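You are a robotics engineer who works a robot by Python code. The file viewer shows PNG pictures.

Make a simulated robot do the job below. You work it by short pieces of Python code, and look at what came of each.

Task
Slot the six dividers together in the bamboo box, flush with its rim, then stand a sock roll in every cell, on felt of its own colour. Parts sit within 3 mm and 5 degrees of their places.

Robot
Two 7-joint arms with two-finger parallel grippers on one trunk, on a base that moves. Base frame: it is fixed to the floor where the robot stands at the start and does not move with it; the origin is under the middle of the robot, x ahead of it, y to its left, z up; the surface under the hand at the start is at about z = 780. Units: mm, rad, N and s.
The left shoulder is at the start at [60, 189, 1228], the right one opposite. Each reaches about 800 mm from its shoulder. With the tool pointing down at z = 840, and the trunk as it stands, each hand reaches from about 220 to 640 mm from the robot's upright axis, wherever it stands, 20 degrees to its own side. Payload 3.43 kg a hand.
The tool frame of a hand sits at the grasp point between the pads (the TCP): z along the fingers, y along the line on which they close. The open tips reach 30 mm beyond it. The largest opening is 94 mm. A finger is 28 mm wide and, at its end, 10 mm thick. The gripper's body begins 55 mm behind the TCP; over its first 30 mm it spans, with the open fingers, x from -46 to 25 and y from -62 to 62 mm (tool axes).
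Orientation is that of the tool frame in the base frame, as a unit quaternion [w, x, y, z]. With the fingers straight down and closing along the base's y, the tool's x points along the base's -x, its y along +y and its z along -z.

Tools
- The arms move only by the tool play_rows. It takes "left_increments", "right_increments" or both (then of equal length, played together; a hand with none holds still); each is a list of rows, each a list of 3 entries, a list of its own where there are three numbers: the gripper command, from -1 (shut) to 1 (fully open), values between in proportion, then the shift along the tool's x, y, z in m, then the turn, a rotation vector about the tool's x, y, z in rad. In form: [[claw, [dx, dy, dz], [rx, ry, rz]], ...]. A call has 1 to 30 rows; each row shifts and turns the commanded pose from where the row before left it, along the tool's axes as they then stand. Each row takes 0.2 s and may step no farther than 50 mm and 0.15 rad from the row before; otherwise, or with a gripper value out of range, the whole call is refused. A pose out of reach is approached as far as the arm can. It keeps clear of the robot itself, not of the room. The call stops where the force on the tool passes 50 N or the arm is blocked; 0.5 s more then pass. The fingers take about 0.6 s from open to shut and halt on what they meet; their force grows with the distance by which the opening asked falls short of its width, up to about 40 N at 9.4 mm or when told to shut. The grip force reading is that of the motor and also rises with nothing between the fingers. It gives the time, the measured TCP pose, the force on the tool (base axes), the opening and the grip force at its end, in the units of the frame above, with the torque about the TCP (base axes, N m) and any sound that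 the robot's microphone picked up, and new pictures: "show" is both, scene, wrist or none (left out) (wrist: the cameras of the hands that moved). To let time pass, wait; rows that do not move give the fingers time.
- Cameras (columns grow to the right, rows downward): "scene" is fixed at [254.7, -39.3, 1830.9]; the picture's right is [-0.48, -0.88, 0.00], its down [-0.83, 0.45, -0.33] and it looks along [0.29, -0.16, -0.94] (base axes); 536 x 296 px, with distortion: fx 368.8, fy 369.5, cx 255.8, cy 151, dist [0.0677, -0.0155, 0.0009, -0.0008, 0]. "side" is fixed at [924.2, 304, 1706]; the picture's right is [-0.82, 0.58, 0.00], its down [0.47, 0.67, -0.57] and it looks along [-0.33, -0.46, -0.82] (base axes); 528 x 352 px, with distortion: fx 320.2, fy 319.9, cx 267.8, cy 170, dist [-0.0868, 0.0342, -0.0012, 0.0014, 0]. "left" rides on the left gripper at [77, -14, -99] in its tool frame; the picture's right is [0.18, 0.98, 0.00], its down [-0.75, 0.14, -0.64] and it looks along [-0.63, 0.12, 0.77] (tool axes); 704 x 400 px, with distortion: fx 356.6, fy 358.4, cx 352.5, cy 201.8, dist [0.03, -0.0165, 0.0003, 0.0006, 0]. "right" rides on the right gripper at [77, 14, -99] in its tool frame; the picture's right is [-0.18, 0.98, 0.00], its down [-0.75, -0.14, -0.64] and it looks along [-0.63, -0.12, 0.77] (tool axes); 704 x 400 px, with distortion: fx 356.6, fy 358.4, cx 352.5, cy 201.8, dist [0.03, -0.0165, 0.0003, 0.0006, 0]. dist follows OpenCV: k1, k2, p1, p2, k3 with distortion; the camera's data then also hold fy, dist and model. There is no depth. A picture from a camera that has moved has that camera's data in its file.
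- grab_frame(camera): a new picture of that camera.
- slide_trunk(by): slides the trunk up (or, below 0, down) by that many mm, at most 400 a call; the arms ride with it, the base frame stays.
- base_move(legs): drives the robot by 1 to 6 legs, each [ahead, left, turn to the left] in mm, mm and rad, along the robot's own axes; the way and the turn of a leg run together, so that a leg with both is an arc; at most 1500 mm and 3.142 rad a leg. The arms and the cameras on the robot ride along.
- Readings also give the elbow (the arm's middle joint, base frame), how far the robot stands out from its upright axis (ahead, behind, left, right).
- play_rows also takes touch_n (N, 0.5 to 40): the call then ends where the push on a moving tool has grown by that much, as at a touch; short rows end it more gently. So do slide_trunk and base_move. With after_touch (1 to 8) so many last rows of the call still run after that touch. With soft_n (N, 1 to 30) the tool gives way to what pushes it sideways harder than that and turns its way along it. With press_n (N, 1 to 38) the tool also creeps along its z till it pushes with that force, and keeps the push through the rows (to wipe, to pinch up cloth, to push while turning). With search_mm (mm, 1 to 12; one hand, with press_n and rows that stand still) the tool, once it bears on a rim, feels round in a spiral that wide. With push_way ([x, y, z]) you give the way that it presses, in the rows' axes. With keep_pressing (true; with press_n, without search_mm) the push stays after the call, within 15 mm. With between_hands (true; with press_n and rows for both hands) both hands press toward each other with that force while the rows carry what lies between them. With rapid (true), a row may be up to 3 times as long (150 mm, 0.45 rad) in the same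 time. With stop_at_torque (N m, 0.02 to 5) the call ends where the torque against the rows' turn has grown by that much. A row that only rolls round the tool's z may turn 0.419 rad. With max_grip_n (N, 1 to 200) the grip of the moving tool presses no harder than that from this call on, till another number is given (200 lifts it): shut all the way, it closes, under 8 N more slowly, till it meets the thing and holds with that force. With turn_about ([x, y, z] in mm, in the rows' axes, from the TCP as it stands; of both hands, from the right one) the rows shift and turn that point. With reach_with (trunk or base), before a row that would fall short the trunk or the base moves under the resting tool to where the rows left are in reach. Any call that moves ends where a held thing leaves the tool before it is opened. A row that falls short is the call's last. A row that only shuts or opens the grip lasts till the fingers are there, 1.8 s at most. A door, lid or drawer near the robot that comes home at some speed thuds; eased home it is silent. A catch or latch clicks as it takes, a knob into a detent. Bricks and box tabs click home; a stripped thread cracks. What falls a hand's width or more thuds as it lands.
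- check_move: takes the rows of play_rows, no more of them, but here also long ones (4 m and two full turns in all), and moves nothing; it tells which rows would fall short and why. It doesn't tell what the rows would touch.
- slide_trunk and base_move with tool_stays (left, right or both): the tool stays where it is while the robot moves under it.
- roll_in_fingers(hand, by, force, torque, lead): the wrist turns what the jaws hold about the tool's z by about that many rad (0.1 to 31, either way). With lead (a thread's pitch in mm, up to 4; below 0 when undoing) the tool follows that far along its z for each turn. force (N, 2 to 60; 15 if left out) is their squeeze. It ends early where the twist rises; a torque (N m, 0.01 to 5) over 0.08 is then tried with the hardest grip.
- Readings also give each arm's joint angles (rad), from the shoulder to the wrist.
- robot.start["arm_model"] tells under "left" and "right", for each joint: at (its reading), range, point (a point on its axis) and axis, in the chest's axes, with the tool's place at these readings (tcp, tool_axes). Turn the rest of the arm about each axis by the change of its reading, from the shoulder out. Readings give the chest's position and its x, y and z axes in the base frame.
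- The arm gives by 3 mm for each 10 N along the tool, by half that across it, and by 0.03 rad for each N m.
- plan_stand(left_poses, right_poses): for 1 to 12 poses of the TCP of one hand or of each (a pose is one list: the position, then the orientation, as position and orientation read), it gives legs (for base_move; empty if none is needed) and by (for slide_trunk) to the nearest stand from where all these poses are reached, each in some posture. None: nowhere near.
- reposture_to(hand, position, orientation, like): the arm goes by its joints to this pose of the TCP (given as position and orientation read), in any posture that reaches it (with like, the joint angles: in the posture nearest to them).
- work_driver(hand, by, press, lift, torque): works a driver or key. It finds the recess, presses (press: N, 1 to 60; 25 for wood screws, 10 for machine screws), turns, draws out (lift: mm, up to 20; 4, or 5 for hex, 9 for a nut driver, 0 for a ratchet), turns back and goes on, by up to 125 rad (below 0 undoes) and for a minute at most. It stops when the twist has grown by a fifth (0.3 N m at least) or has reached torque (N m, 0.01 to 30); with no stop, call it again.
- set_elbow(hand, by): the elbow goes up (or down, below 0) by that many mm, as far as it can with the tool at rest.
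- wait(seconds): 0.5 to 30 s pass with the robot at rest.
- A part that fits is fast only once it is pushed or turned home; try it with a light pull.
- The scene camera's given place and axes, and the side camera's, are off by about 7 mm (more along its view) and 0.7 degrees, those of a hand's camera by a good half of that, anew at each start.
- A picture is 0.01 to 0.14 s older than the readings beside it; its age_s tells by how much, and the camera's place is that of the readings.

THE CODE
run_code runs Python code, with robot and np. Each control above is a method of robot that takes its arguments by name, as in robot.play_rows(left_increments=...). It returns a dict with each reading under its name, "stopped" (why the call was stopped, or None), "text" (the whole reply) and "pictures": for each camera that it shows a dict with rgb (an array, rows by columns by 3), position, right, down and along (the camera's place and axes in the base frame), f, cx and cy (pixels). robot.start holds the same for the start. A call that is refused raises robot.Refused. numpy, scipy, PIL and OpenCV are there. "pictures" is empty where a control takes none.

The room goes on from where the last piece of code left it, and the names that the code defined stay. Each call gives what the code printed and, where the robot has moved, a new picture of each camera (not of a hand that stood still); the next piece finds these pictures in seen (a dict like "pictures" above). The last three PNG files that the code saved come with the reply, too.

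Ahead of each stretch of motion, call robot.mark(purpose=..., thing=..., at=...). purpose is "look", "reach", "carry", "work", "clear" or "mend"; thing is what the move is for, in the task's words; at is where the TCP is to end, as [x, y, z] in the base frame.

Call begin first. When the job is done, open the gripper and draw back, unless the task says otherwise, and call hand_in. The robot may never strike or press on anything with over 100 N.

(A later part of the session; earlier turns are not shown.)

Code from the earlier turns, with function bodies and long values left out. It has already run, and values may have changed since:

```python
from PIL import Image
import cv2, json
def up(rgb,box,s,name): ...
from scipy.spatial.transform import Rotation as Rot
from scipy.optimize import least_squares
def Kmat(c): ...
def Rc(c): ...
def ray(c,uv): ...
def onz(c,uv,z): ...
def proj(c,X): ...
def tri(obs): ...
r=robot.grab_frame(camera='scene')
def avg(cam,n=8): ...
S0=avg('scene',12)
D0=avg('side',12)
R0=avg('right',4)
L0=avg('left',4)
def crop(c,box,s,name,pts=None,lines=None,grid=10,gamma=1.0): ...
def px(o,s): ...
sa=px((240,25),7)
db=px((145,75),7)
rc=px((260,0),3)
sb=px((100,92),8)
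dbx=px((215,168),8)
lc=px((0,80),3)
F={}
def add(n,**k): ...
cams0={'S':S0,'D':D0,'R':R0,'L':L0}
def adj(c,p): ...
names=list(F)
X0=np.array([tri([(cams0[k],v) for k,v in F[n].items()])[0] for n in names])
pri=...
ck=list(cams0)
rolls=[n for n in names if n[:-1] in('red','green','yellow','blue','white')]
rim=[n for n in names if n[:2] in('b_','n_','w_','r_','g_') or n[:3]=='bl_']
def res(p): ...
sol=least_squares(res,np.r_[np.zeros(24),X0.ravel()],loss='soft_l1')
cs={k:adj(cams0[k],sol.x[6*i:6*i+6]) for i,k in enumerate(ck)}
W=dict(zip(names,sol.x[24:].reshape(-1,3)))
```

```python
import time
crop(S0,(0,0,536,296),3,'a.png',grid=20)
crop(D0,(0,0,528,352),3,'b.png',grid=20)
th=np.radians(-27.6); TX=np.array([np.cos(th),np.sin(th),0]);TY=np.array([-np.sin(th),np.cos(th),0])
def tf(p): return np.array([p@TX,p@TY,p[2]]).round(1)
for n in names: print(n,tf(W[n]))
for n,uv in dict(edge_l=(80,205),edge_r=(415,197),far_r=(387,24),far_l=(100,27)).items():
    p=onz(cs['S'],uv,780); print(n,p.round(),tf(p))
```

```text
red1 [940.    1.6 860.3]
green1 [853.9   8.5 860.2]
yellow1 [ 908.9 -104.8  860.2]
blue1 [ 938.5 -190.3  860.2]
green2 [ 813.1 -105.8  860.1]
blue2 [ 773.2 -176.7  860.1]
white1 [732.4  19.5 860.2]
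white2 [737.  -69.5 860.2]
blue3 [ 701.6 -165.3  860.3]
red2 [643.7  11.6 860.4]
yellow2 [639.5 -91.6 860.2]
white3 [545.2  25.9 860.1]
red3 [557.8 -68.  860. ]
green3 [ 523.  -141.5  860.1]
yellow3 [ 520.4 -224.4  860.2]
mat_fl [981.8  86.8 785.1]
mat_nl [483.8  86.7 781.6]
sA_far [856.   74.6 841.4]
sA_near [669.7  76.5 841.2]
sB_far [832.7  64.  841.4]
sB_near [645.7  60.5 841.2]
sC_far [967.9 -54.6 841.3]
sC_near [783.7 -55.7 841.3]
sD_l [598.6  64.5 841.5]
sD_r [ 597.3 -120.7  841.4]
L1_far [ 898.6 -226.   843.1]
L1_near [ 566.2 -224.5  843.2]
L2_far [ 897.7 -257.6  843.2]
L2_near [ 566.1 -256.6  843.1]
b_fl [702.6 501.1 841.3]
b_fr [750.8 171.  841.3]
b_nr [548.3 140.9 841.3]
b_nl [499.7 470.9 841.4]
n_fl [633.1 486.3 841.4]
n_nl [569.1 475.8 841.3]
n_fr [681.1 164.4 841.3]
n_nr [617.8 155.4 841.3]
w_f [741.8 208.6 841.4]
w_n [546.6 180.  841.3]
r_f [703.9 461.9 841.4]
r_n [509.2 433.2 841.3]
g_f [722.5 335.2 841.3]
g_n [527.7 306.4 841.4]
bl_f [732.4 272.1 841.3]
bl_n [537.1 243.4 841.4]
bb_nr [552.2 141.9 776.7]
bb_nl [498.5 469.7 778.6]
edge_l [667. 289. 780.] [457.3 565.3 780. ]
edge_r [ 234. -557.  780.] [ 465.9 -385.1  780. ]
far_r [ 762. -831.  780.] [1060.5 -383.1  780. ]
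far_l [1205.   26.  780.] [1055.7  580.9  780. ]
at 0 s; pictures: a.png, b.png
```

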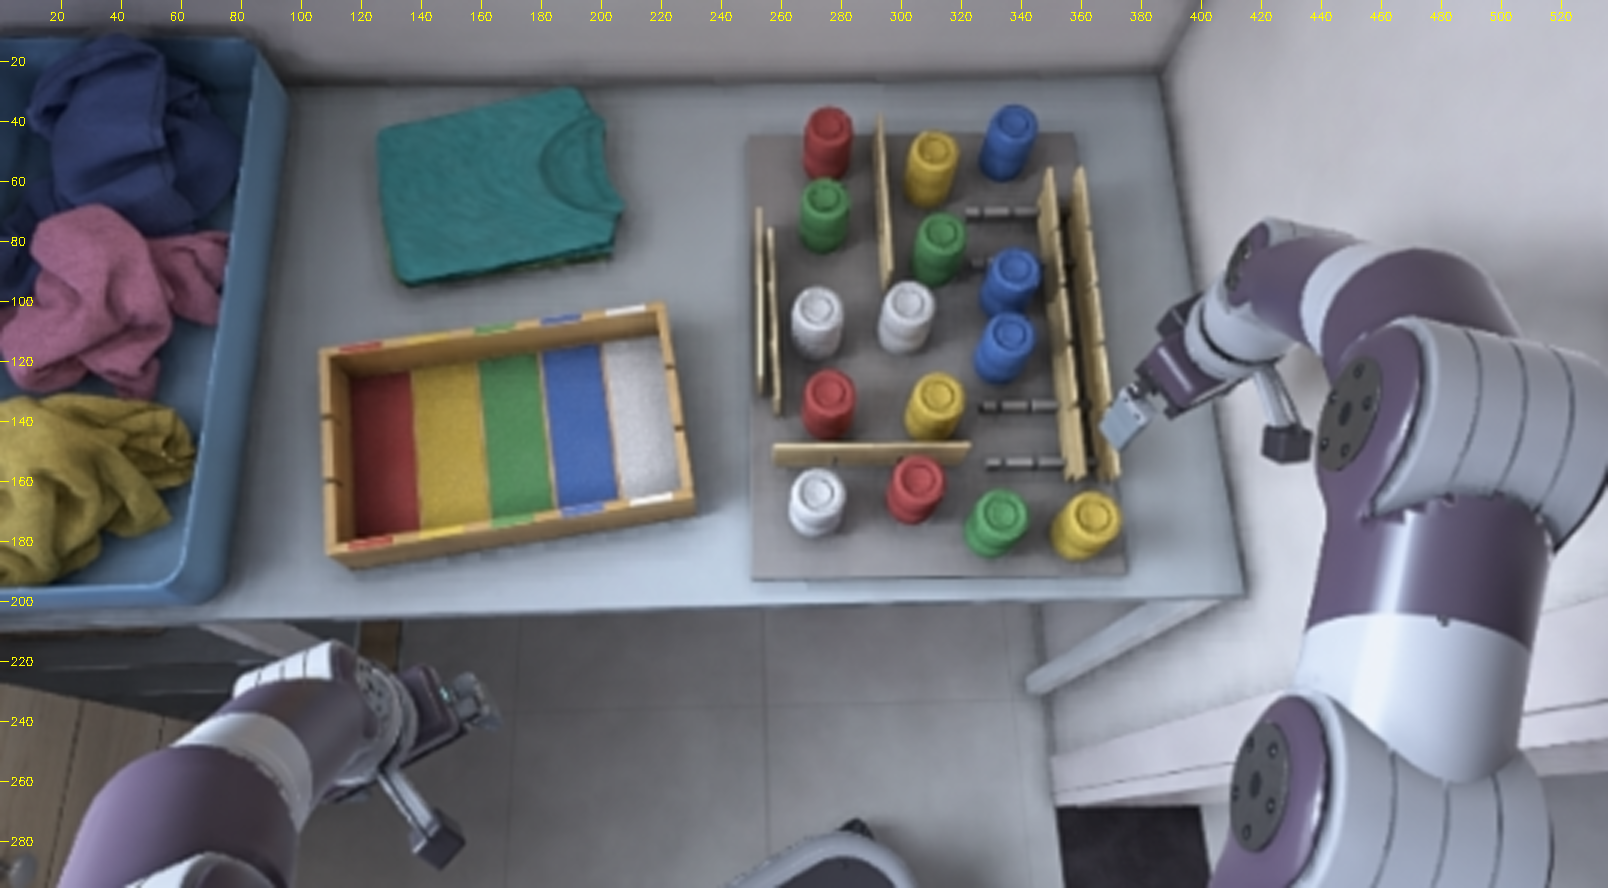

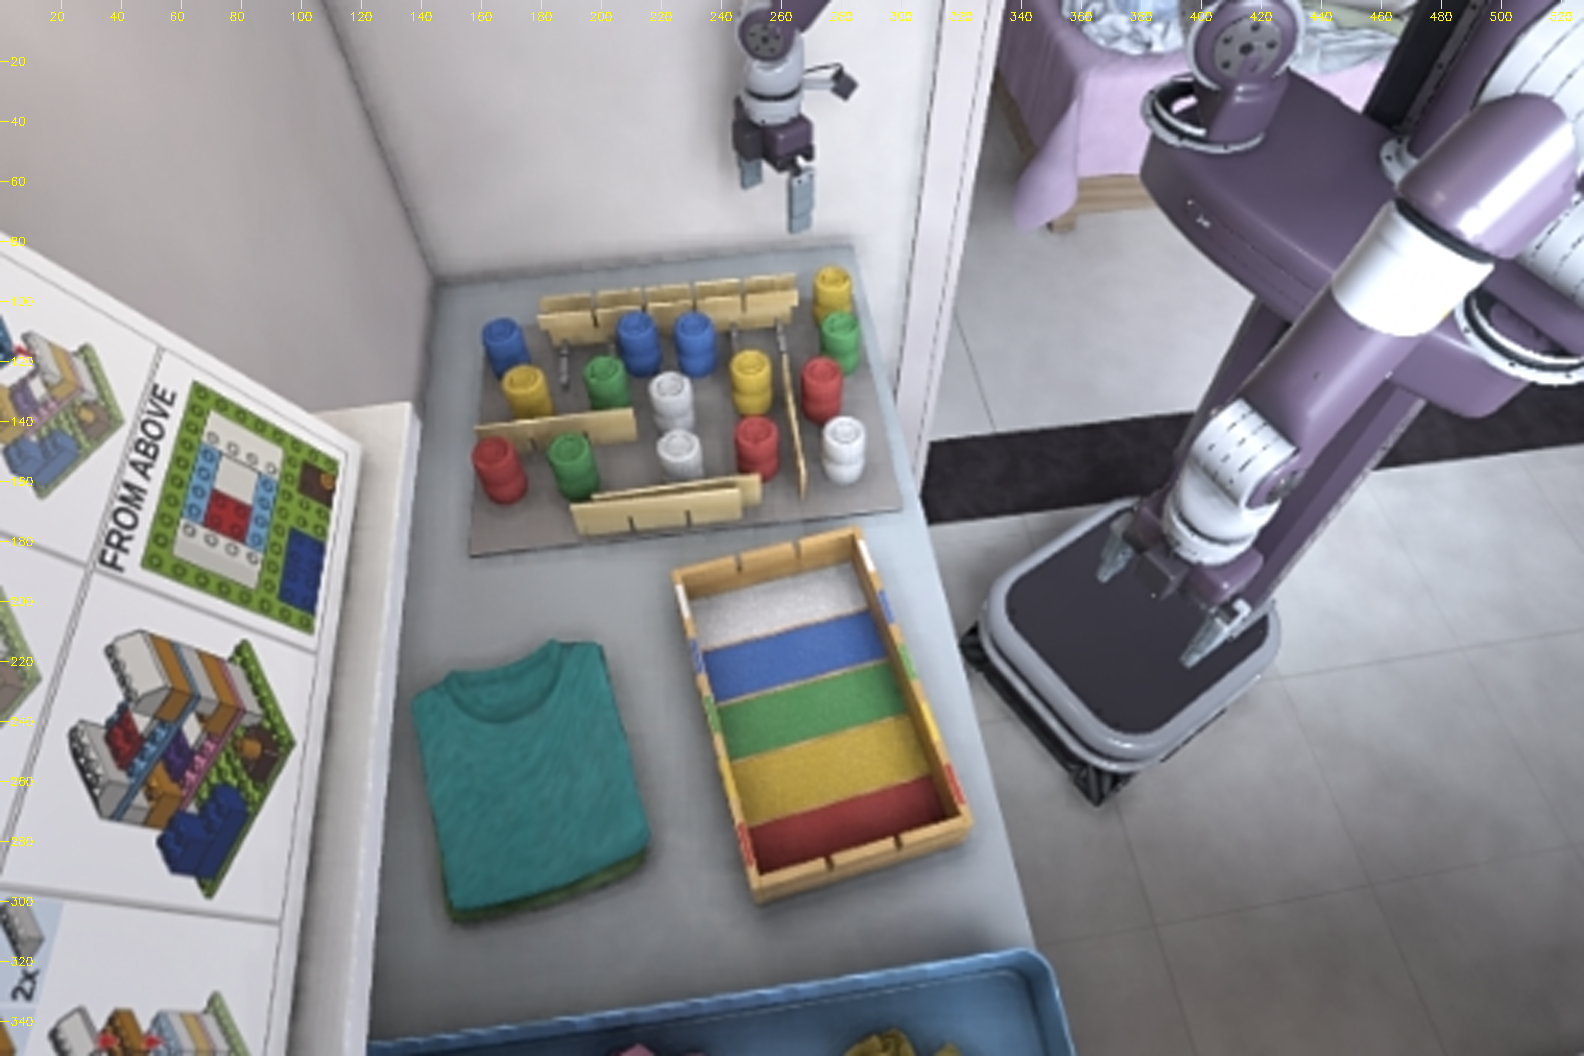

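```python
s=robot.start
for k in s:
    if k not in('text','pictures','arm_model'): print(k,repr(s[k]))
AM=s['arm_model']
def fk(hand,q):
    m=AM[hand]; R=np.eye(3); t=np.zeros(3); pts=[]
    for i in range(7):
        a=np.array(m['axis'][i]);a/=np.linalg.norm(a);p=np.array(m['point'][i])
        pts.append(R@p+t)
        Ri=Rot.from_rotvec(a*(q[i]-m['at'][i])).as_matrix()
        t=R@(p-Ri@p)+t; R=R@Ri
    return R@np.array(m['tcp'])+t, R@np.array(m['tool_axes']).T, np.array(pts)
def Rdown(psi): return Rot.from_euler('z',psi).as_matrix()@np.diag([-1.,1,-1])
def ik(hand,p,R,q0=None):
    m=AM[hand]; lo,hi=np.array(m['range']).T
    q0=np.array(m['at'] if q0 is None else q0)
    def f(q):
        P_,R_,_=fk(hand,q); return np.r_[P_-p,300*Rot.from_matrix(R_@R.T).as_rotvec(),0.01*(q-q0)]
    so=least_squares(f,q0,bounds=(lo+.02,hi-.02)); return so.x,np.linalg.norm(so.fun[:6])
for z in (870,960):
  for cz in (1229,1130):
    ok=[r_ for r_ in range(100,620,10) if ik('right',np.array([59+r_,-188,z-cz]),Rdown(0))[1]<0.5]
    print(z,cz,ok[0],ok[-1])
for n,uv in dict(leg=(392,64),drawer=(470,108),drawer2=(585,0),tray=(390,95),tray2=(322,174)).items():
    p=onz(cs['L'],uv,0); print(n,p.round(),tf(p))
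p=onz(cs['S'],(343,229),0); print('leg r',p.round(),tf(p))
for uv in [(322,213),(366,267)]:
    p=onz(cs['D'],uv,30); print('wheel',p.round())
def quat(R): q=Rot.from_matrix(R).as_quat(); return [q[3],q[0],q[1],q[2]]
rp=[list(W[n][:2])+[873]+quat(Rdown(-0.5)) for n in ('blue1','red1','yellow3','green3')]+[[745,-20,850]+quat(Rdown(1.23)),[800,95,875]+quat(Rdown(0.4))]
lp=[list(W[n][:2])+[873]+quat(Rdown(-0.5)) for n in ('white3','red3')]+[[800,95,875]+quat(Rdown(0.4))]
print(robot.plan_stand(left_poses=lp,right_poses=rp)['text'])
```

```text
stopped None
t 0.0
left_position [437.2, 154.2, 977.9]
left_orientation [-0.001, 0.0, 1.0, 0.0]
left_contact_force [-0.9, -0.1, -0.1]
left_torque [-0.01, 0.0, 0.05]
left_gripper_width 93.9
left_gripper_force 0.0
left_joint angles [-0.091, 0.571, 0.438, 1.726, 0.0, 0.405, 0.091]
left_elbow [300.3, 166.9, 1418.2]
right_position [398.5, -502.5, 979.9]
right_orientation [-0.001, 0.0, 1.0, 0.0]
right_contact_force [0.3, -0.9, -0.3]
right_torque [0.01, -0.05, 0.01]
right_gripper_width 93.9
right_gripper_force 0.0
right_joint angles [0.75, 0.784, 0.33, 1.382, 0.0, 0.648, -0.75]
right_elbow [254.3, -372.8, 1381.6]
trunk travel left (down, up) [-800.0, 190.0]
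robot x, y, heading [-1.5, -0.8, 0.0]
stands out [483.0, 230.0, 259.0, 565.0]
chest position [2.2, -0.7, 1229.3]
chest axes [[1.0, 0.0, -0.0009], [0.0, 1.0, 0.0005], [0.0009, -0.0005, 1.0]]
870 1229 100 560
870 1130 100 550
960 1229 100 550
960 1130 150 510
leg [700. 323.   0.] [471.  610.7   0. ]
drawer [790. 605.   0.] [419.6 902.2   0. ]
drawer2 [448. 785.   0.] [ 33.5 902.9   0. ]
tray [794. 341.   0.] [545.5 670.    0. ]
tray2 [1133.  169.    0.] [925.8 675.1   0. ]
leg r [ 256. -541.    0.] [ 477.8 -361.     0. ]
wheel [ 186. -200.   30.]
wheel [205. 181.  30.]
legs: None
by: None
at 0 s; pictures: scene, side
```

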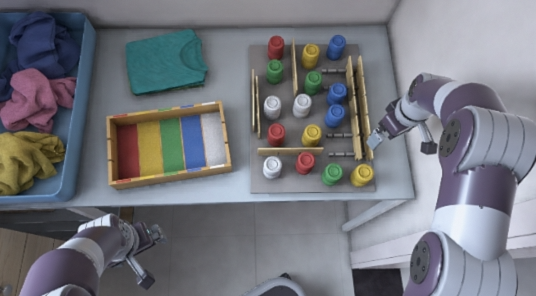

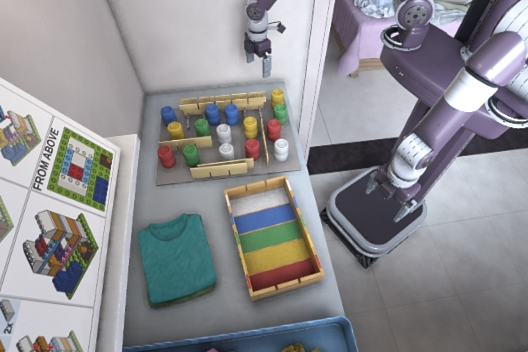

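```python
def q2R(q): return Rot.from_quat([q[1],q[2],q[3],q[0]]).as_matrix()
ST=dict(robot.start)
def pose(h,st=None):
    st=st or ST; return np.array(st[h+'_position'],float),q2R(st[h+'_orientation'])
def row(p0,R0,p1,R1,g):
    return [float(g),[float(v) for v in R0.T@(p1-p0)/1000],[float(v) for v in Rot.from_matrix(R0.T@R1).as_rotvec()]]
def chk(h,wps):
    p,R=pose(h); rows=[]
    for p1,R1 in wps:
        p1=np.array(p1,float); rows.append(row(p,R,p1,R1,1)); p,R=p1,R1
    return robot.check_move(**{h+'_increments':rows})
r=chk('right',[([600,-300,873],Rdown(0))]); print(r)
r=chk('right',[([660,-300,873],Rdown(0))]); print(r['text'])
r=chk('right',[([160,-340,873],Rdown(0))]); print(r['text'])
r=chk('right',[([400,-200,960],Rdown(0)),([450,120,875],Rdown(0.6))]); print(r['text'])
```

```text
{'stopped': None, 'text': 'every row is in reach', 'every row is in reach': '', 'pictures': {}}
right hand would fall short: row 1 (row 1: joint 6 at its end (1 is at the shoulder); short by 81.0 mm and 0.0 rad; no clear posture reaches the last pose from here; it does with the base 100.0 mm ahead and 0.0 to the left; it does with the tool turned by [0.0, -0.524, 0.0] rad about the base axes; with reach_with the robot looks for a place from which the rows are in reach)
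every row is in reach
right hand would fall short: row 2 (row 2: the arm would meet the other arm; short by 70.0 mm and 0.122 rad; no clear posture reaches the last pose from here; it does with the base 71.0 mm ahead and 71.0 to the left; it does with the tool turned by [0.436, 0.297, 0.0] rad about the base axes; with reach_with the robot looks for a place from which the rows are in reach)
at 0 s; pictures: scene, side
```

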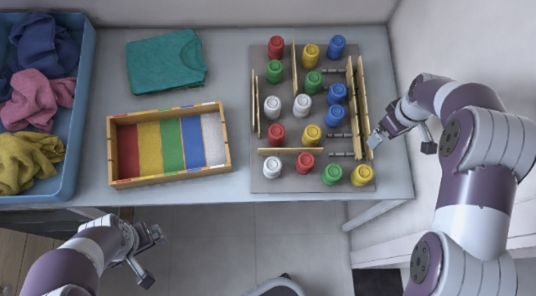

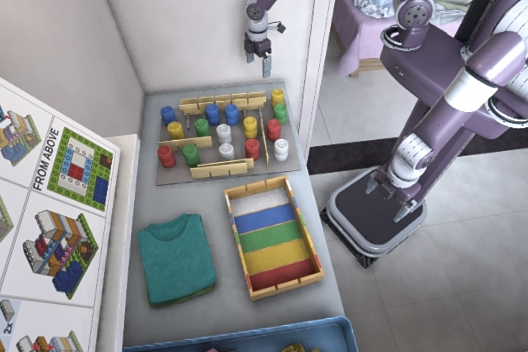

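```python
def okp(h,p,psi,via=None):
    p=np.array(p,float)
    wps=[] if via is None else [(via,Rdown(psi/2))]
    r=chk(h,wps+[([p[0],p[1],960],Rdown(psi)),(p,Rdown(psi))]); t=r['text']
    return 'ok' if t.startswith('every') else t[t.find('(')+1:][:70]
for sh in [(310,-10),(335,0)]:
    print('stand',sh)
    for n in rolls:
        p=W[n]-[sh[0],sh[1],0]; p[2]=873
        print(n,p.round(),round(np.hypot(p[0]-60,p[1]+189)),round(np.hypot(p[0]-60,p[1]-189)),'R:',okp('right',p,-0.3),'| L:',okp('left',p,-0.8) if np.hypot(p[0]-60,p[1]-189)<560 else '-')
```

```text
stand (310, -10)
red1 [ 524. -424.  873.] 520 769 R: ok | L: -
green1 [ 451. -378.  873.] 434 689 R: ok | L: -
yellow1 [ 447. -504.  873.] 499 794 R: ok | L: -
blue1 [ 434. -593.  873.] 551 867 R: ok | L: -
green2 [ 362. -460.  873.] 406 716 R: ok | L: -
blue2 [ 293. -505.  873.] 393 732 R: ok | L: -
white1 [ 348. -312.  873.] 313 578 R: ok | L: -
white2 [ 311. -393.  873.] 323 634 R: ok | L: -
blue3 [ 235. -462.  873.] 324 674 R: ok | L: -
red2 [ 266. -278.  873.] 224 510 R: ok | L: ok
yellow2 [ 214. -367.  873.] 236 577 R: ok | L: -
white3 [ 185. -220.  873.] 129 427 R: row 1: the arm would meet the robot's body; short by 72.0 mm and 0.052 | L: row 1: the arm would meet the robot's body; short by 133.0 mm and 0.22
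red3 [ 153. -309.  873.] 151 506 R: ok | L: row 1: the arm would meet the robot's body; short by 207.0 mm and 0.31
green3 [  88. -358.  873.] 171 547 R: ok | L: row 1: the arm would meet the robot's body; short by 309.0 mm and 0.40
yellow3 [  47. -430.  873.] 241 619 R: ok | L: -
stand (335, 0)
red1 [ 499. -434.  873.] 503 762 R: ok | L: -
green1 [ 426. -388.  873.] 416 683 R: ok | L: -
yellow1 [ 422. -514.  873.] 486 791 R: ok | L: -
blue1 [ 409. -603.  873.] 542 866 R: ok | L: -
green2 [ 337. -470.  873.] 395 715 R: ok | L: -
blue2 [ 268. -515.  873.] 387 734 R: ok | L: -
white1 [ 323. -322.  873.] 295 575 R: ok | L: -
white2 [ 286. -403.  873.] 311 634 R: ok | L: -
blue3 [ 210. -472.  873.] 320 677 R: ok | L: -
red2 [ 241. -288.  873.] 206 510 R: ok | L: row 1: the arm would meet the robot's body; short by 40.0 mm and 0.07 
yellow2 [ 189. -377.  873.] 229 581 R: ok | L: -
white3 [ 160. -230.  873.] 108 430 R: row 1: the arm would meet the robot's body; short by 64.0 mm and 0.052 | L: row 1: the arm would meet the robot's body; short by 173.0 mm and 0.29
red3 [ 128. -319.  873.] 146 512 R: ok | L: row 1: the arm would meet the robot's body; short by 245.0 mm and 0.34
green3 [  63. -368.  873.] 179 557 R: ok | L: row 1: the arm would meet the robot's body; short by 342.0 mm and 0.41
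yellow3 [  22. -440.  873.] 254 630 R: ok | L: -
at 0 s; pictures: scene, side
```

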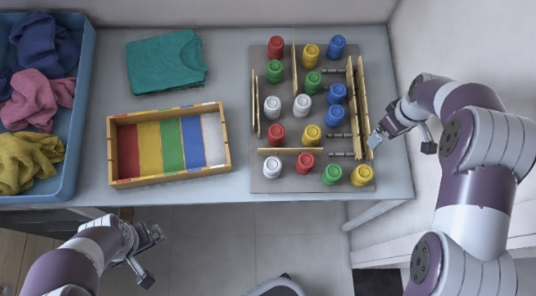

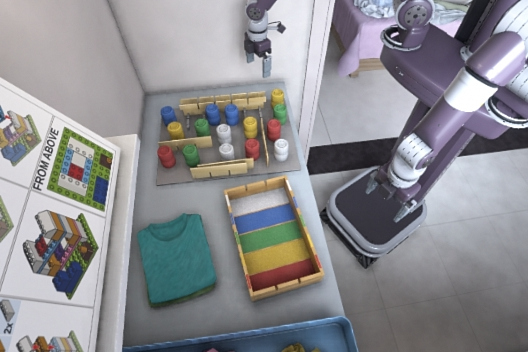

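```python
X,e=tri([(cs['S'],(176/3,590/3)),(cs['D'],(1030/3,955/3))]); print(X,e,tf(X))
for z in (860,900,940):
    print(z,[tf(onz(cs['S'],uv,z)) for uv in [(60,185),(72,100),(84,25)]],[tf(onz(cs['D'],uv,z)) for uv in [(335,318),(250,331),(130,349)]])
def Rtilt(psi,t): return Rdown(psi)@Rot.from_euler('y',-t).as_matrix()
print(Rtilt(0,0.26)[:,2])
sh=np.array([240,-10,0])
print(chk('left',[(np.array([670,290,1005])-sh,Rtilt(np.radians(-60),0.26))])['text'])
for n in ('white3','red3','green3','yellow3','red2','green1','yellow1'):
    p=W[n]-sh;p[2]=873; print(n,okp('right',p,-0.3))
```

```text
[692.887 305.643 841.384] [array([ 1.6, -1.6]), array([2., 1.])] [472.4 591.9 841.4]
860 [array([495.2, 587.4, 860. ]), array([744.5, 593. , 860. ]), array([1000.4,  591.6,  860. ])] [array([501.4, 587.4, 860. ]), array([711.3, 587.9, 860. ]), array([998.4, 593.6, 860. ])]
900 [array([484.8, 566.6, 900. ]), array([723.7, 571.9, 900. ]), array([969.1, 570.7, 900. ])] [array([510. , 592.6, 900. ]), array([709.9, 593.1, 900. ]), array([983.4, 598.5, 900. ])]
940 [array([474.3, 545.8, 940. ]), array([703. , 550.9, 940. ]), array([937.8, 549.7, 940. ])] [array([518.7, 597.9, 940. ]), array([708.5, 598.3, 940. ]), array([968.4, 603.5, 940. ])]
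[ 0.257  0.    -0.966]
every row is in reach
white3 row 1: the arm would meet the robot's body; short by 6.0 mm and 0.0 ra
red3 ok
green3 ok
yellow3 ok
red2 ok
green1 ok
yellow1 ok
at 0 s; pictures: scene, side
```

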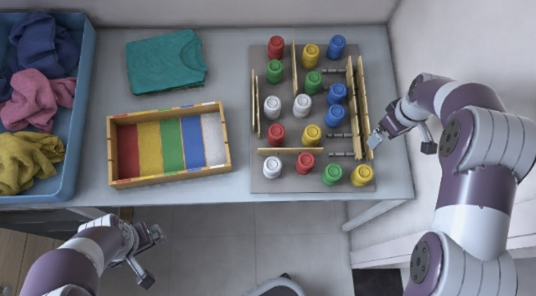

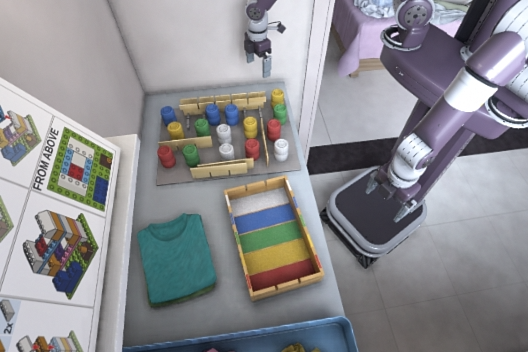

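```python
VIEWS=[]  # hand-camera pictures with their readings
def upd(r):
    global ST
    for k,v in r.items():
        if k not in('pictures','text'): ST[k]=v
    return r
def brief(r,h='right'):
    print('t',r.get('t'),'stop:',r['stopped'],'| pos',r[h+'_position'],r[h+'_orientation'],'F',r[h+'_contact_force'],'T',r[h+'_torque'],'w',r[h+'_gripper_width'],'g',r[h+'_gripper_force'])
robot.mark(purpose='reach',thing='long divider',at=[628,-502,980])
r=upd(robot.base_move(legs=[[230,0,0]])); print(r['text'])
R1=avg('right',4); L1=avg('left',4)
for c in (R1,L1): print({a:b for a,b in c.items() if a in('position','right','down','along')})
```

```text
t: 1.6
left_position: [660.4, 155.7, 976.9]
left_orientation: [-0.002, -0.001, 1.0, 0.0]
left_contact_force: [0.2, 0.2, -0.2]
left_torque: [0.03, 0.0, 0.03]
left_gripper_width: 93.9
left_gripper_force: 0.0
left_joint angles: [-0.093, 0.569, 0.44, 1.73, -0.002, 0.405, 0.093]
left_elbow: [519.9, 168.1, 1417.4]
right_position: [621.7, -502.4, 978.8]
right_orientation: [-0.003, -0.001, 1.0, 0.001]
right_contact_force: [-0.4, 1.0, 0.0]
right_torque: [0.01, 0.01, 0.02]
right_gripper_width: 93.9
right_gripper_force: 0.0
right_joint angles: [0.752, 0.78, 0.33, 1.384, 0.0, 0.648, -0.752]
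right_elbow: [478.7, -370.4, 1380.1]
trunk travel left (down, up): [-800.0, 190.0]
robot x, y, heading: [222.1, 0.1, -0.001]
stands out: [484.0, 241.0, 259.0, 565.0]
chest position: [227.1, -0.8, 1228.7]
chest axes: [[1.0, 0.0014, -0.0036], [-0.0014, 1.0, 0.0005], [0.0036, -0.0005, 1.0]]
{'position': array([ 544.9, -489. , 1080.4]), 'right': array([ 0.183,  0.983, -0.   ]), 'down': array([ 0.757, -0.141,  0.638]), 'along': array([ 0.627, -0.117, -0.77 ])}
{'position': array([ 586.4,  139.8, 1076.9]), 'right': array([-0.185,  0.983,  0.002]), 'down': array([0.757, 0.141, 0.638]), 'along': array([ 0.626,  0.119, -0.77 ])}
at 2 s; pictures: scene, right, left, side
```

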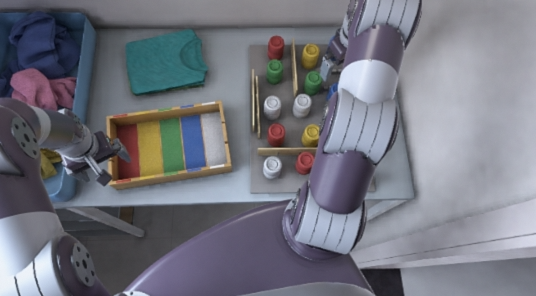

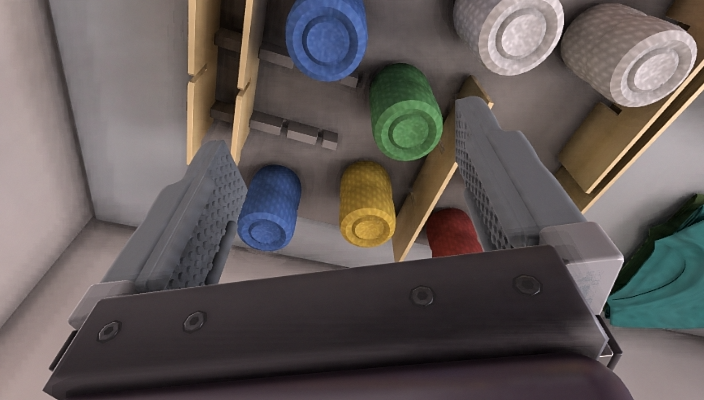

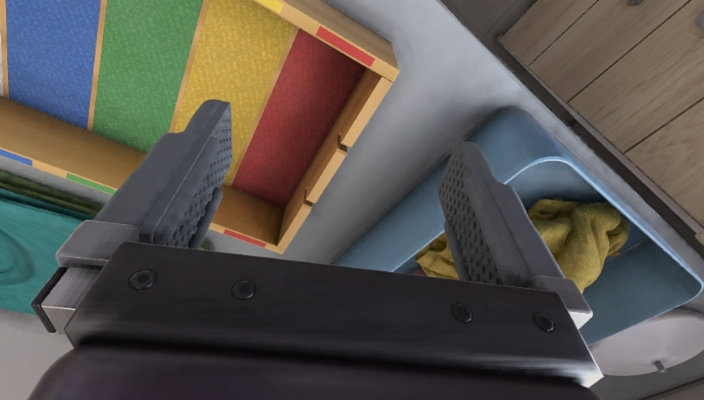

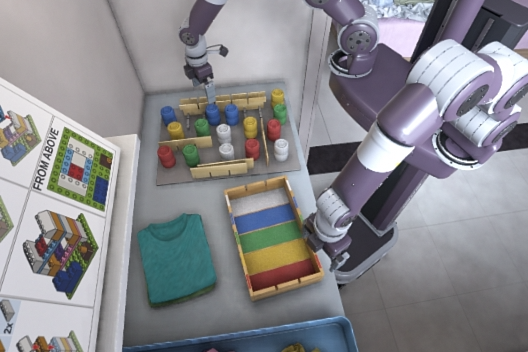

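```python
crop(L1,(240,0,420,270),4,'a.png',grid=10,gamma=0.8)
crop(R1,(170,0,470,280),4,'b.png',grid=10,gamma=0.8)
crop(R1,(440,0,704,260),4,'c.png',grid=10,gamma=0.8)
```

```text
at 2 s; pictures: a.png, b.png, c.png
```

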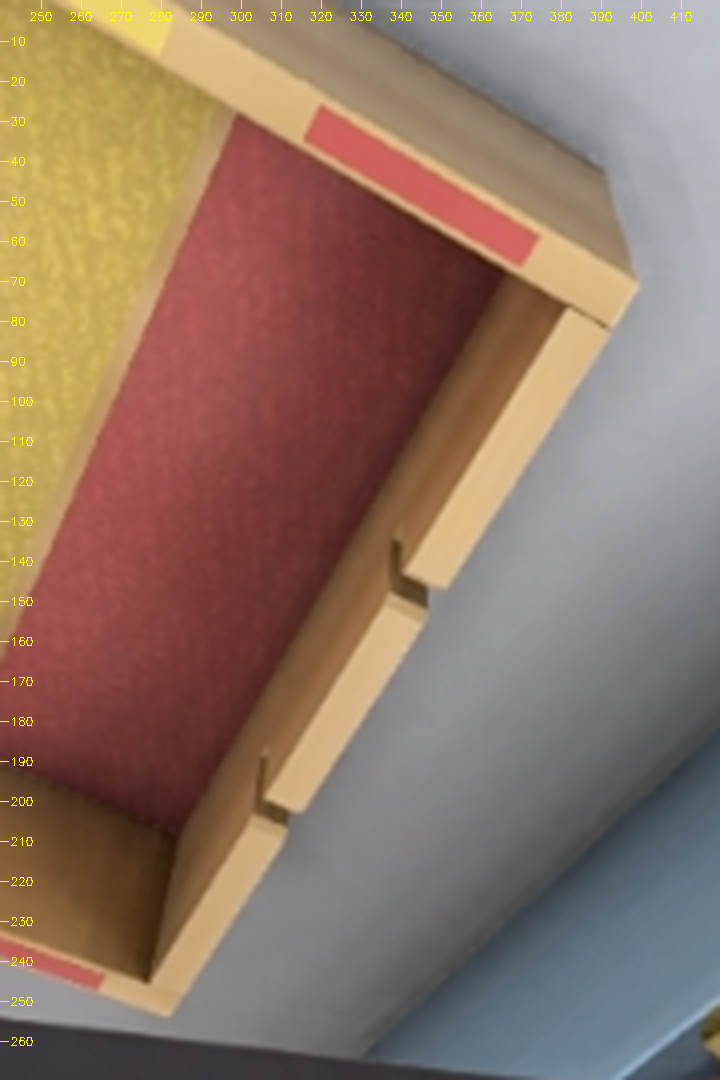

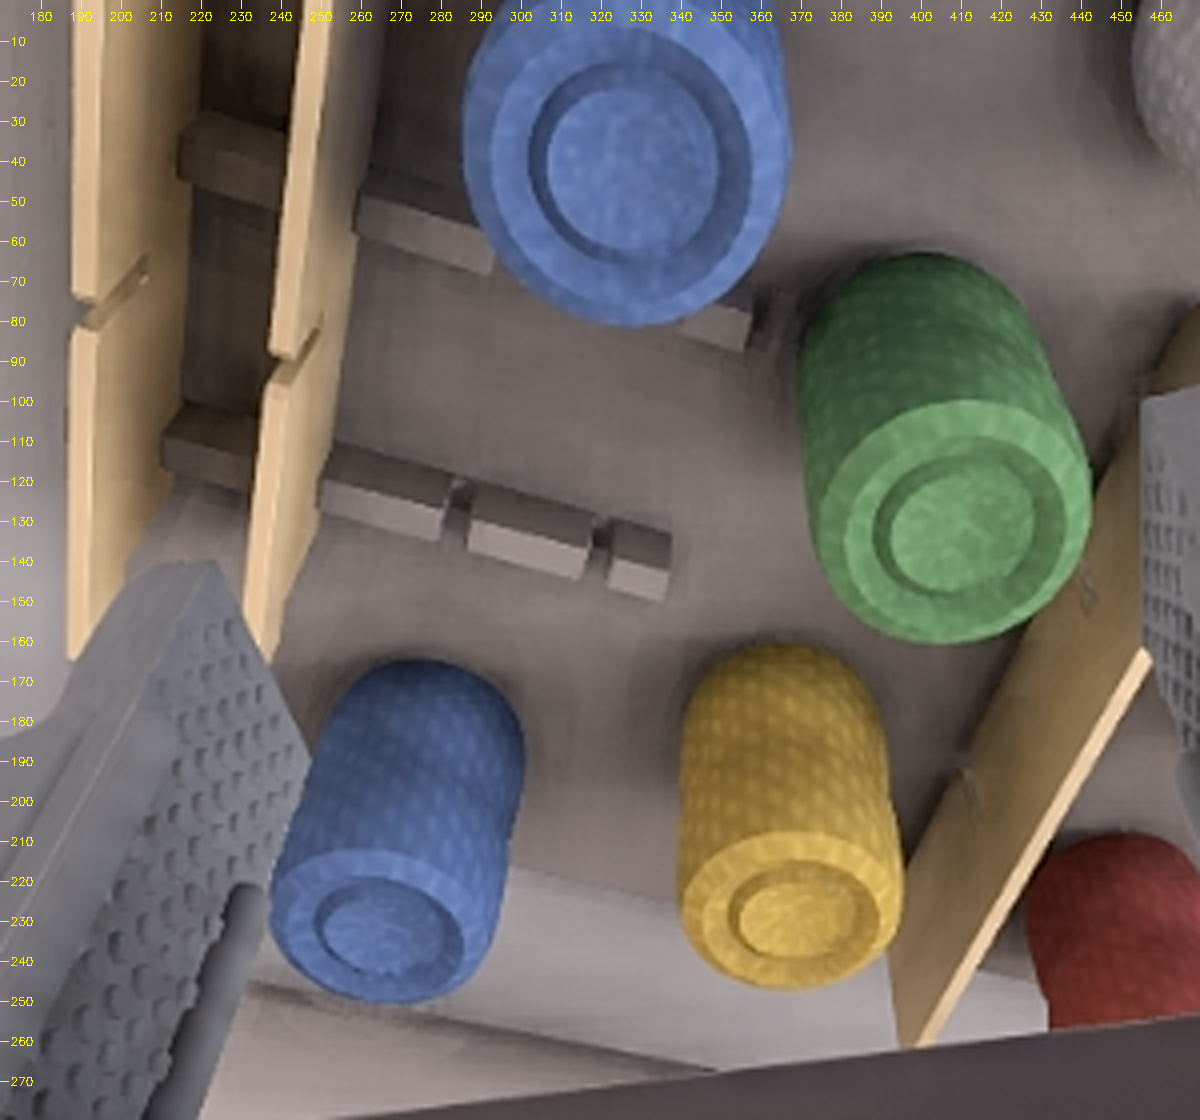

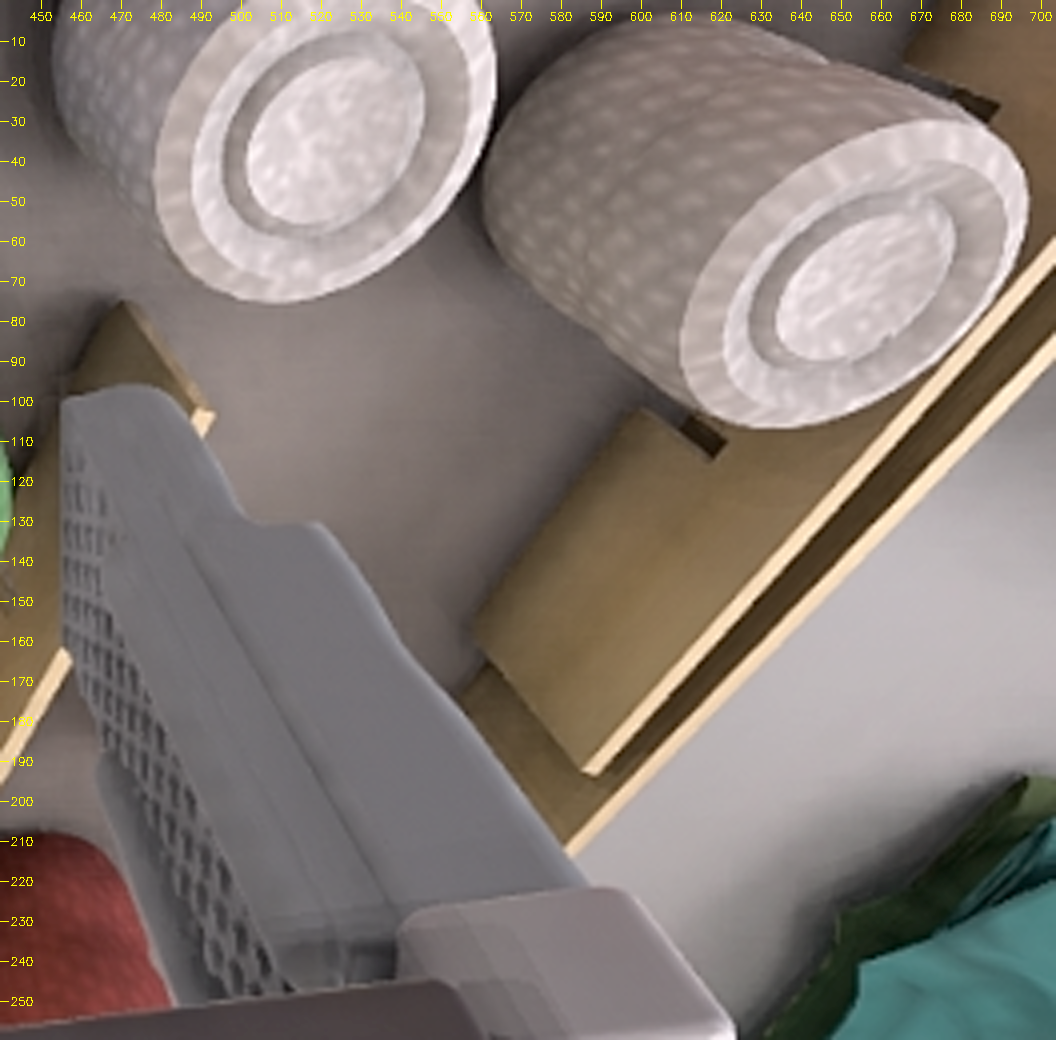

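```python
la=px((240,0),4); rb=px((170,0),4); rc2=px((440,0),4)
add('blue2',R1=rb(632,170));add('green2',R1=rb(962,532));add('blue1',R1=rb(381,935));add('yellow1',R1=rb(799,919))
add('white2',R1=rc2(335,141));add('white1',R1=rc2(864,286));add('sC_near',R1=rc2(204,411));add('sB_far',R1=rc2(591,771));add('sC_far',R1=rb(909,1047))
add('L1_far',R1=rb(262,664));add('L2_far',R1=rb(77,659))
add('b_nl',L1=la(639,286));add('b_fl',L1=la(170,1017));add('r_n',L1=la(421,186));add('n_nl',L1=la(418,598));add('n_fl',L1=la(276,816));add('bb_nl',L1=la(605,171))
cams0.update(R1=R1,L1=L1)
pri={'S':np.array([4,4,6,.008,.008,.008]),'D':np.array([4,4,6,.008,.008,.008]),'R':np.array([2.2,2.2,3,.005,.005,.005]),'L':np.array([2.2,2.2,3,.005,.005,.005])}
VP=np.array([.7,.7,.7,.0008,.0008,.0008])
def bundle():
    global names,cs,W,HE
    names=list(F); hv=[k for k in cams0 if k[0] in'RL']; nc=24+6*len(hv)
    X0=np.array([W[n] if n in W else tri([(cams0[k],v) for k,v in F[n].items()])[0] for n in names])
    def mk(p):
        g=dict(zip('SDRL',p[:24].reshape(4,6))); v=dict(zip(hv,p[24:nc].reshape(-1,6)))
        return {k:adj(cams0[k],g[k[0]]+v.get(k,0)) for k in cams0},g,v
    groups=[[names.index(n) for n in g] for g in (rolls,rim,[n for n in names if n[0]=='s'],[n for n in names if n[0]=='L'])]
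    ob={k:([i for i,n in enumerate(names) if k in F[n]],np.array([F[n][k] for n in names if k in F[n]])) for k in cams0}
    def res(p):
        c,g,v=mk(p); X=p[nc:].reshape(-1,3)
        r=[g[k]/pri[k] for k in g]+[v[k]/VP for k in v]
        for k,(ii,uv) in ob.items():
            if len(ii): r.append(((proj(c[k],X[ii])-uv)/(0.3 if k in'SD' else 0.5)).ravel())
        for ii in groups: z=X[ii,2]; r.append((z-z.mean())/0.4)
        return np.concatenate(r)
    so=least_squares(res,np.r_[np.zeros(nc),X0.ravel()],loss='soft_l1',x_scale='jac')
    cs,HE,v=mk(so.x); W=dict(zip(names,so.x[nc:].reshape(-1,3)))
    print(HE,v,so.cost)
bundle()
for n in names: print(n,W[n].round(1),tf(W[n]),{k:(proj(cs[k],W[n])-v).round(1).tolist() for k,v in F[n].items() if k[0] in 'RL'})
zr=W['b_nl'][2]
o=W['b_nl']; ex=W['b_nr']-o; ex/=np.linalg.norm(ex); ey=np.cross([0,0,1],ex)
for n,uv in dict(c=(639,286),inner=(567,309),m1=(321,104),m2=(539,237),m3=(523,267),m4=(304,139),ym=(160,56),na=(403,573),nb=(445,590),nc=(392,594),nd=(428,616),ne=(265,798),nf=(302,814),fi=(150,983),fo=(170,1017)).items():
    p=onz(cs['L1'],la(*uv),zr)-o; print(n,round(p@ex,1),round(p@ey,1))
```

```text
{'S': array([-0.268,  1.455,  0.941, -0.001,  0.006, -0.009]), 'D': array([-4.102,  5.346,  2.224, -0.003,  0.001,  0.001]), 'R': array([-0.466,  0.941,  0.273, -0.002,  0.002,  0.   ]), 'L': array([ 0.611, -0.715, -4.496, -0.   ,  0.   ,  0.001])} {'R': array([-0.17 , -0.055, -0.071,  0.   ,  0.   , -0.   ]), 'L': array([ 0.31 ,  0.283,  0.024, -0.   ,  0.   , -0.   ]), 'R1': array([ 0.12 ,  0.146,  0.086, -0.   , -0.   ,  0.   ]), 'L1': array([-0.237, -0.376, -0.164,  0.   , -0.   ,  0.   ])} 70.41041937134409
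red1 [ 835.5 -433.6  860.1] [941.3   2.9 860.1] {}
green1 [ 762.1 -387.7  860. ] [855.    9.5 860. ] {}
yellow1 [ 759.2 -514.   860.1] [ 910.9 -103.8  860.1] {'R1': [0.0, -0.2]}
blue1 [ 746.5 -603.6  860.2] [ 941.2 -189.   860.2] {'R1': [-0.1, -0.7]}
green2 [ 673.  -471.9  859.8] [ 815.1 -106.4  859.8] {'R1': [0.3, -0.0]}
blue2 [ 604.9 -515.   860. ] [ 774.7 -176.1  860. ] {'R1': [-0.0, -0.0]}
white1 [ 658.8 -321.6  860.1] [732.8  20.2 860.1] {'R1': [-0.0, 0.1]}
white2 [ 622.2 -403.2  860. ] [738.1 -69.  860. ] {'R1': [0.0, 0.0]}
blue3 [ 546.2 -471.7  860.1] [ 702.6 -165.   860.1] {'R': [-0.2, 0.1]}
red2 [ 576.9 -288.   860.2] [644.6  12.  860.2] {'R': [-0.2, -0.0]}
yellow2 [ 525.4 -377.7  860. ] [640.6 -91.3 860. ] {}
white3 [ 495.9 -229.7  859.9] [545.9  26.1 859.9] {}
red3 [ 463.7 -319.1  859.8] [558.8 -68.  859.8] {'R': [0.1, -0.0]}
green3 [ 398.7 -368.1  860. ] [ 523.8 -141.5  860. ] {'R': [0.0, 0.0]}
yellow3 [ 358.2 -440.7  860.1] [ 521.6 -224.6  860.1] {}
mat_fl [ 912.1 -377.3  784.5] [983.1  88.2 784.5] {}
mat_nl [ 469.3 -147.3  781.2] [484.1  86.9 781.2] {}
sA_far [ 794.6 -330.1  840.9] [857.1  75.6 840.9] {}
sA_near [ 630.2 -242.5  840.8] [670.8  77.  840.8] {'R': [0.1, -0.1]}
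sB_far [ 768.6 -328.   841. ] [833.1  65.4 841. ] {'R1': [-0.2, 0.1]}
sB_near [ 601.7 -245.7  840.8] [647.   61.1 840.8] {'R': [0.2, -0.2]}
sC_far [ 833.1 -496.2  840.7] [968.2 -53.7 840.7] {'R1': [0.0, 3.6]}
sC_near [ 670.5 -412.8  840.8] [785.5 -55.2 840.8] {'R1': [0.1, -0.1]}
sD_l [ 561.2 -220.1  841. ] [599.4  65.  841. ] {}
sD_r [ 474.7 -383.8  841. ] [ 598.5 -120.2  841. ] {'R': [-0.1, -0.2]}
L1_far [ 686.9 -610.9  843.3] [ 891.7 -223.2  843.3] {'R1': [-0.4, 0.6]}
L1_near [ 398.4 -461.5  843.3] [ 566.8 -224.4  843.3] {'R': [-0.1, 0.2]}
L2_far [ 678.4 -645.4  843.3] [ 900.2 -257.7  843.3] {'R1': [0.3, -0.3]}
L2_near [ 383.5 -489.8  843.3] [ 566.8 -256.4  843.3] {'R': [0.0, 0.1]}
b_fl [855.4 120.1 840.5] [702.4 502.7 840.5] {'L1': [-0.1, 0.0]}
b_fr [ 745.8 -195.9  840.5] [751.7 171.9 840.5] {}
b_nr [ 551.8 -129.1  840.5] [548.8 141.2 840.5] {}
b_nl [660.9 186.5 840.5] [499.3 471.5 840.5] {'L1': [0.1, 0.1]}
n_fl [786.5 139.  840.5] [632.6 487.6 840.5] {'L1': [-0.1, 0.1]}
n_nl [726.  160.  840.6] [569.3 478.1 840.6] {'L1': [-0.3, -0.6]}
n_fr [ 680.7 -169.6  840.5] [681.8 165.1 840.5] {}
n_nr [ 620.2 -148.3  840.5] [618.4 155.9 840.5] {}
w_f [ 755.1 -158.3  840.6] [742.5 209.5 840.6] {}
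w_n [568.4 -93.6 840.5] [547.  180.4 840.5] {}
r_f [838.5  84.4 840.6] [704.  463.3 840.6] {}
r_n [652.  148.1 840.5] [509.2 433.3 840.5] {'L1': [0.2, 0.1]}
g_f [796.5 -36.8 840.5] [722.9 336.4 840.5] {}
g_n [609.9  27.6 840.6] [527.7 307.1 840.6] {}
bl_f [776.1 -97.5 840.5] [733.  273.2 840.5] {}
bl_n [589.2 -32.8 840.6] [537.3 243.9 840.6] {}
bb_nr [ 554.2 -129.9  779. ] [551.3 141.7 779. ] {'L': [0.0, 0.0]}
bb_nl [660.5 185.8 778.1] [499.2 470.7 778.1] {'L': [0.2, 0.1], 'L1': [-0.0, -0.1]}
c 0.1 -0.0
inner 8.5 9.1
m1 58.5 1.3
m2 18.8 1.5
m3 18.6 6.9
m4 58.6 7.1
ym 82.5 7.5
na 8.5 67.2
nb -0.4 66.5
nc 8.1 72.3
nd -0.3 73.2
ne 8.1 130.6
nf -0.8 130.7
fi 7.9 196.5
fo -0.9 205.4
at 2 s; pictures: none, as the robot has not moved
```

```python
def toolcam(h):
    # nominal camera in the tool frame, from the start pictures
    c=dict(cams0['R' if h=='right' else 'L']); return c
for k,st in (('R',robot.start),('R1',ST)):
    p,R=pose('right',st); c=cams0[k]; print(R.T@(c['position']-p),(Rc(c)@R).round(4))
p,R=pose('right'); c=cs['R1']
def ontoolx(c,p,R,uv,x):
    d=R.T@ray(c,uv)[0]; o=R.T@(c['position']-p); return o+d*(x-o[0])/d[0]
for uv in [(62,400),(130,385),(170,395),(250,520),(320,523),(410,650),(465,700),(585,885),(400,925),(625,888),(735,1030),(280,985)]:
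    print(uv,ontoolx(c,p,R,rc2(*uv),14).round(1))
for uv in [(215,562),(140,580),(60,700),(0,737)]:
    print(uv,ontoolx(c,p,R,rb(*uv),14).round(1))
print(ontoolx(c,p,R,rb(310,755),-14).round(1),ontoolx(c,p,R,rc2(62,650),-14).round(1))
# roll size
for n,uv,f in [('blue2',[(463,160),(791,160),(632,326)],rb),('green2',[(1091,500),(812,560)],rb)]:
    print(n,[np.linalg.norm(onz(c,f(*u),856)[:2]-W[n][:2]).round(1) for u in uv])
print([np.linalg.norm(onz(c,rb(*u),860)[:2]-W['blue2'][:2]).round(1) for u in [(490,160),(529,160),(547,170),(717,170),(752,160)]])
```

```text
[ 78.499  14.7   -99.643] [[-0.184  0.983 -0.001]
 [-0.753 -0.142 -0.643]
 [-0.632 -0.118  0.766]]
[  77.381   13.757 -101.11 ] [[-0.185  0.983  0.001]
 [-0.753 -0.141 -0.642]
 [-0.631 -0.119  0.766]]
(62, 400) [14.  40.  23.5]
(130, 385) [14.  46.3 24.1]
(170, 395) [14.  48.9 20.8]
(250, 520) [14.  48.9 -1.9]
(320, 523) [14.  53.4 -3.9]
(410, 650) [ 14.   53.2 -21.1]
(465, 700) [ 14.   54.3 -27.1]
(585, 885) [ 14.   53.4 -44. ]
(400, 925) [ 14.   43.4 -45.2]
(625, 888) [ 14.   55.2 -44.6]
(735, 1030) [ 14.   55.3 -54.6]
(280, 985) [ 14.   36.  -48.4]
(215, 562) [ 14.  -50.7  23.2]
(140, 580) [ 14.  -58.3  22. ]
(60, 700) [ 14.  -59.1   2. ]
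(0, 737) [ 14.  -62.9  -2.5]
[-14.  -52.9  27.9] [-14.   40.1  23.7]
blue2 [np.float64(25.2), np.float64(23.4), np.float64(24.6)]
green2 [np.float64(22.5), np.float64(26.9)]
[np.float64(20.7), np.float64(15.0), np.float64(12.4), np.float64(12.5), np.float64(17.6)]
at 2 s; pictures: none, as the robot has not moved
```

```python
def two(c,b1,b2,s,name,**k):
    crop(c,b1,s,'t1.png',**k); crop(c,b2,s,'t2.png',**k)
    a=np.array(Image.open('t1.png'));b=np.array(Image.open('t2.png'))
    H=max(a.shape[0],b.shape[0]); o=np.zeros((H,a.shape[1]+b.shape[1]+6,3),np.uint8); o[:a.shape[0],:a.shape[1]]=a; o[:b.shape[0],a.shape[1]+6:]=b
    import os; os.remove('t1.png'); os.remove('t2.png')
    Image.fromarray(o).save(name)
two(R0,(150,130,260,290),(440,85,550,250),6,'a.png',gamma=0.8)
two(R1,(150,130,260,290),(440,85,550,250),6,'b.png',gamma=0.8)
two(L1,(140,85,250,250),(425,130,535,290),6,'c.png',gamma=0.7)
```

```text
at 2 s; pictures: a.png, b.png, c.png
```

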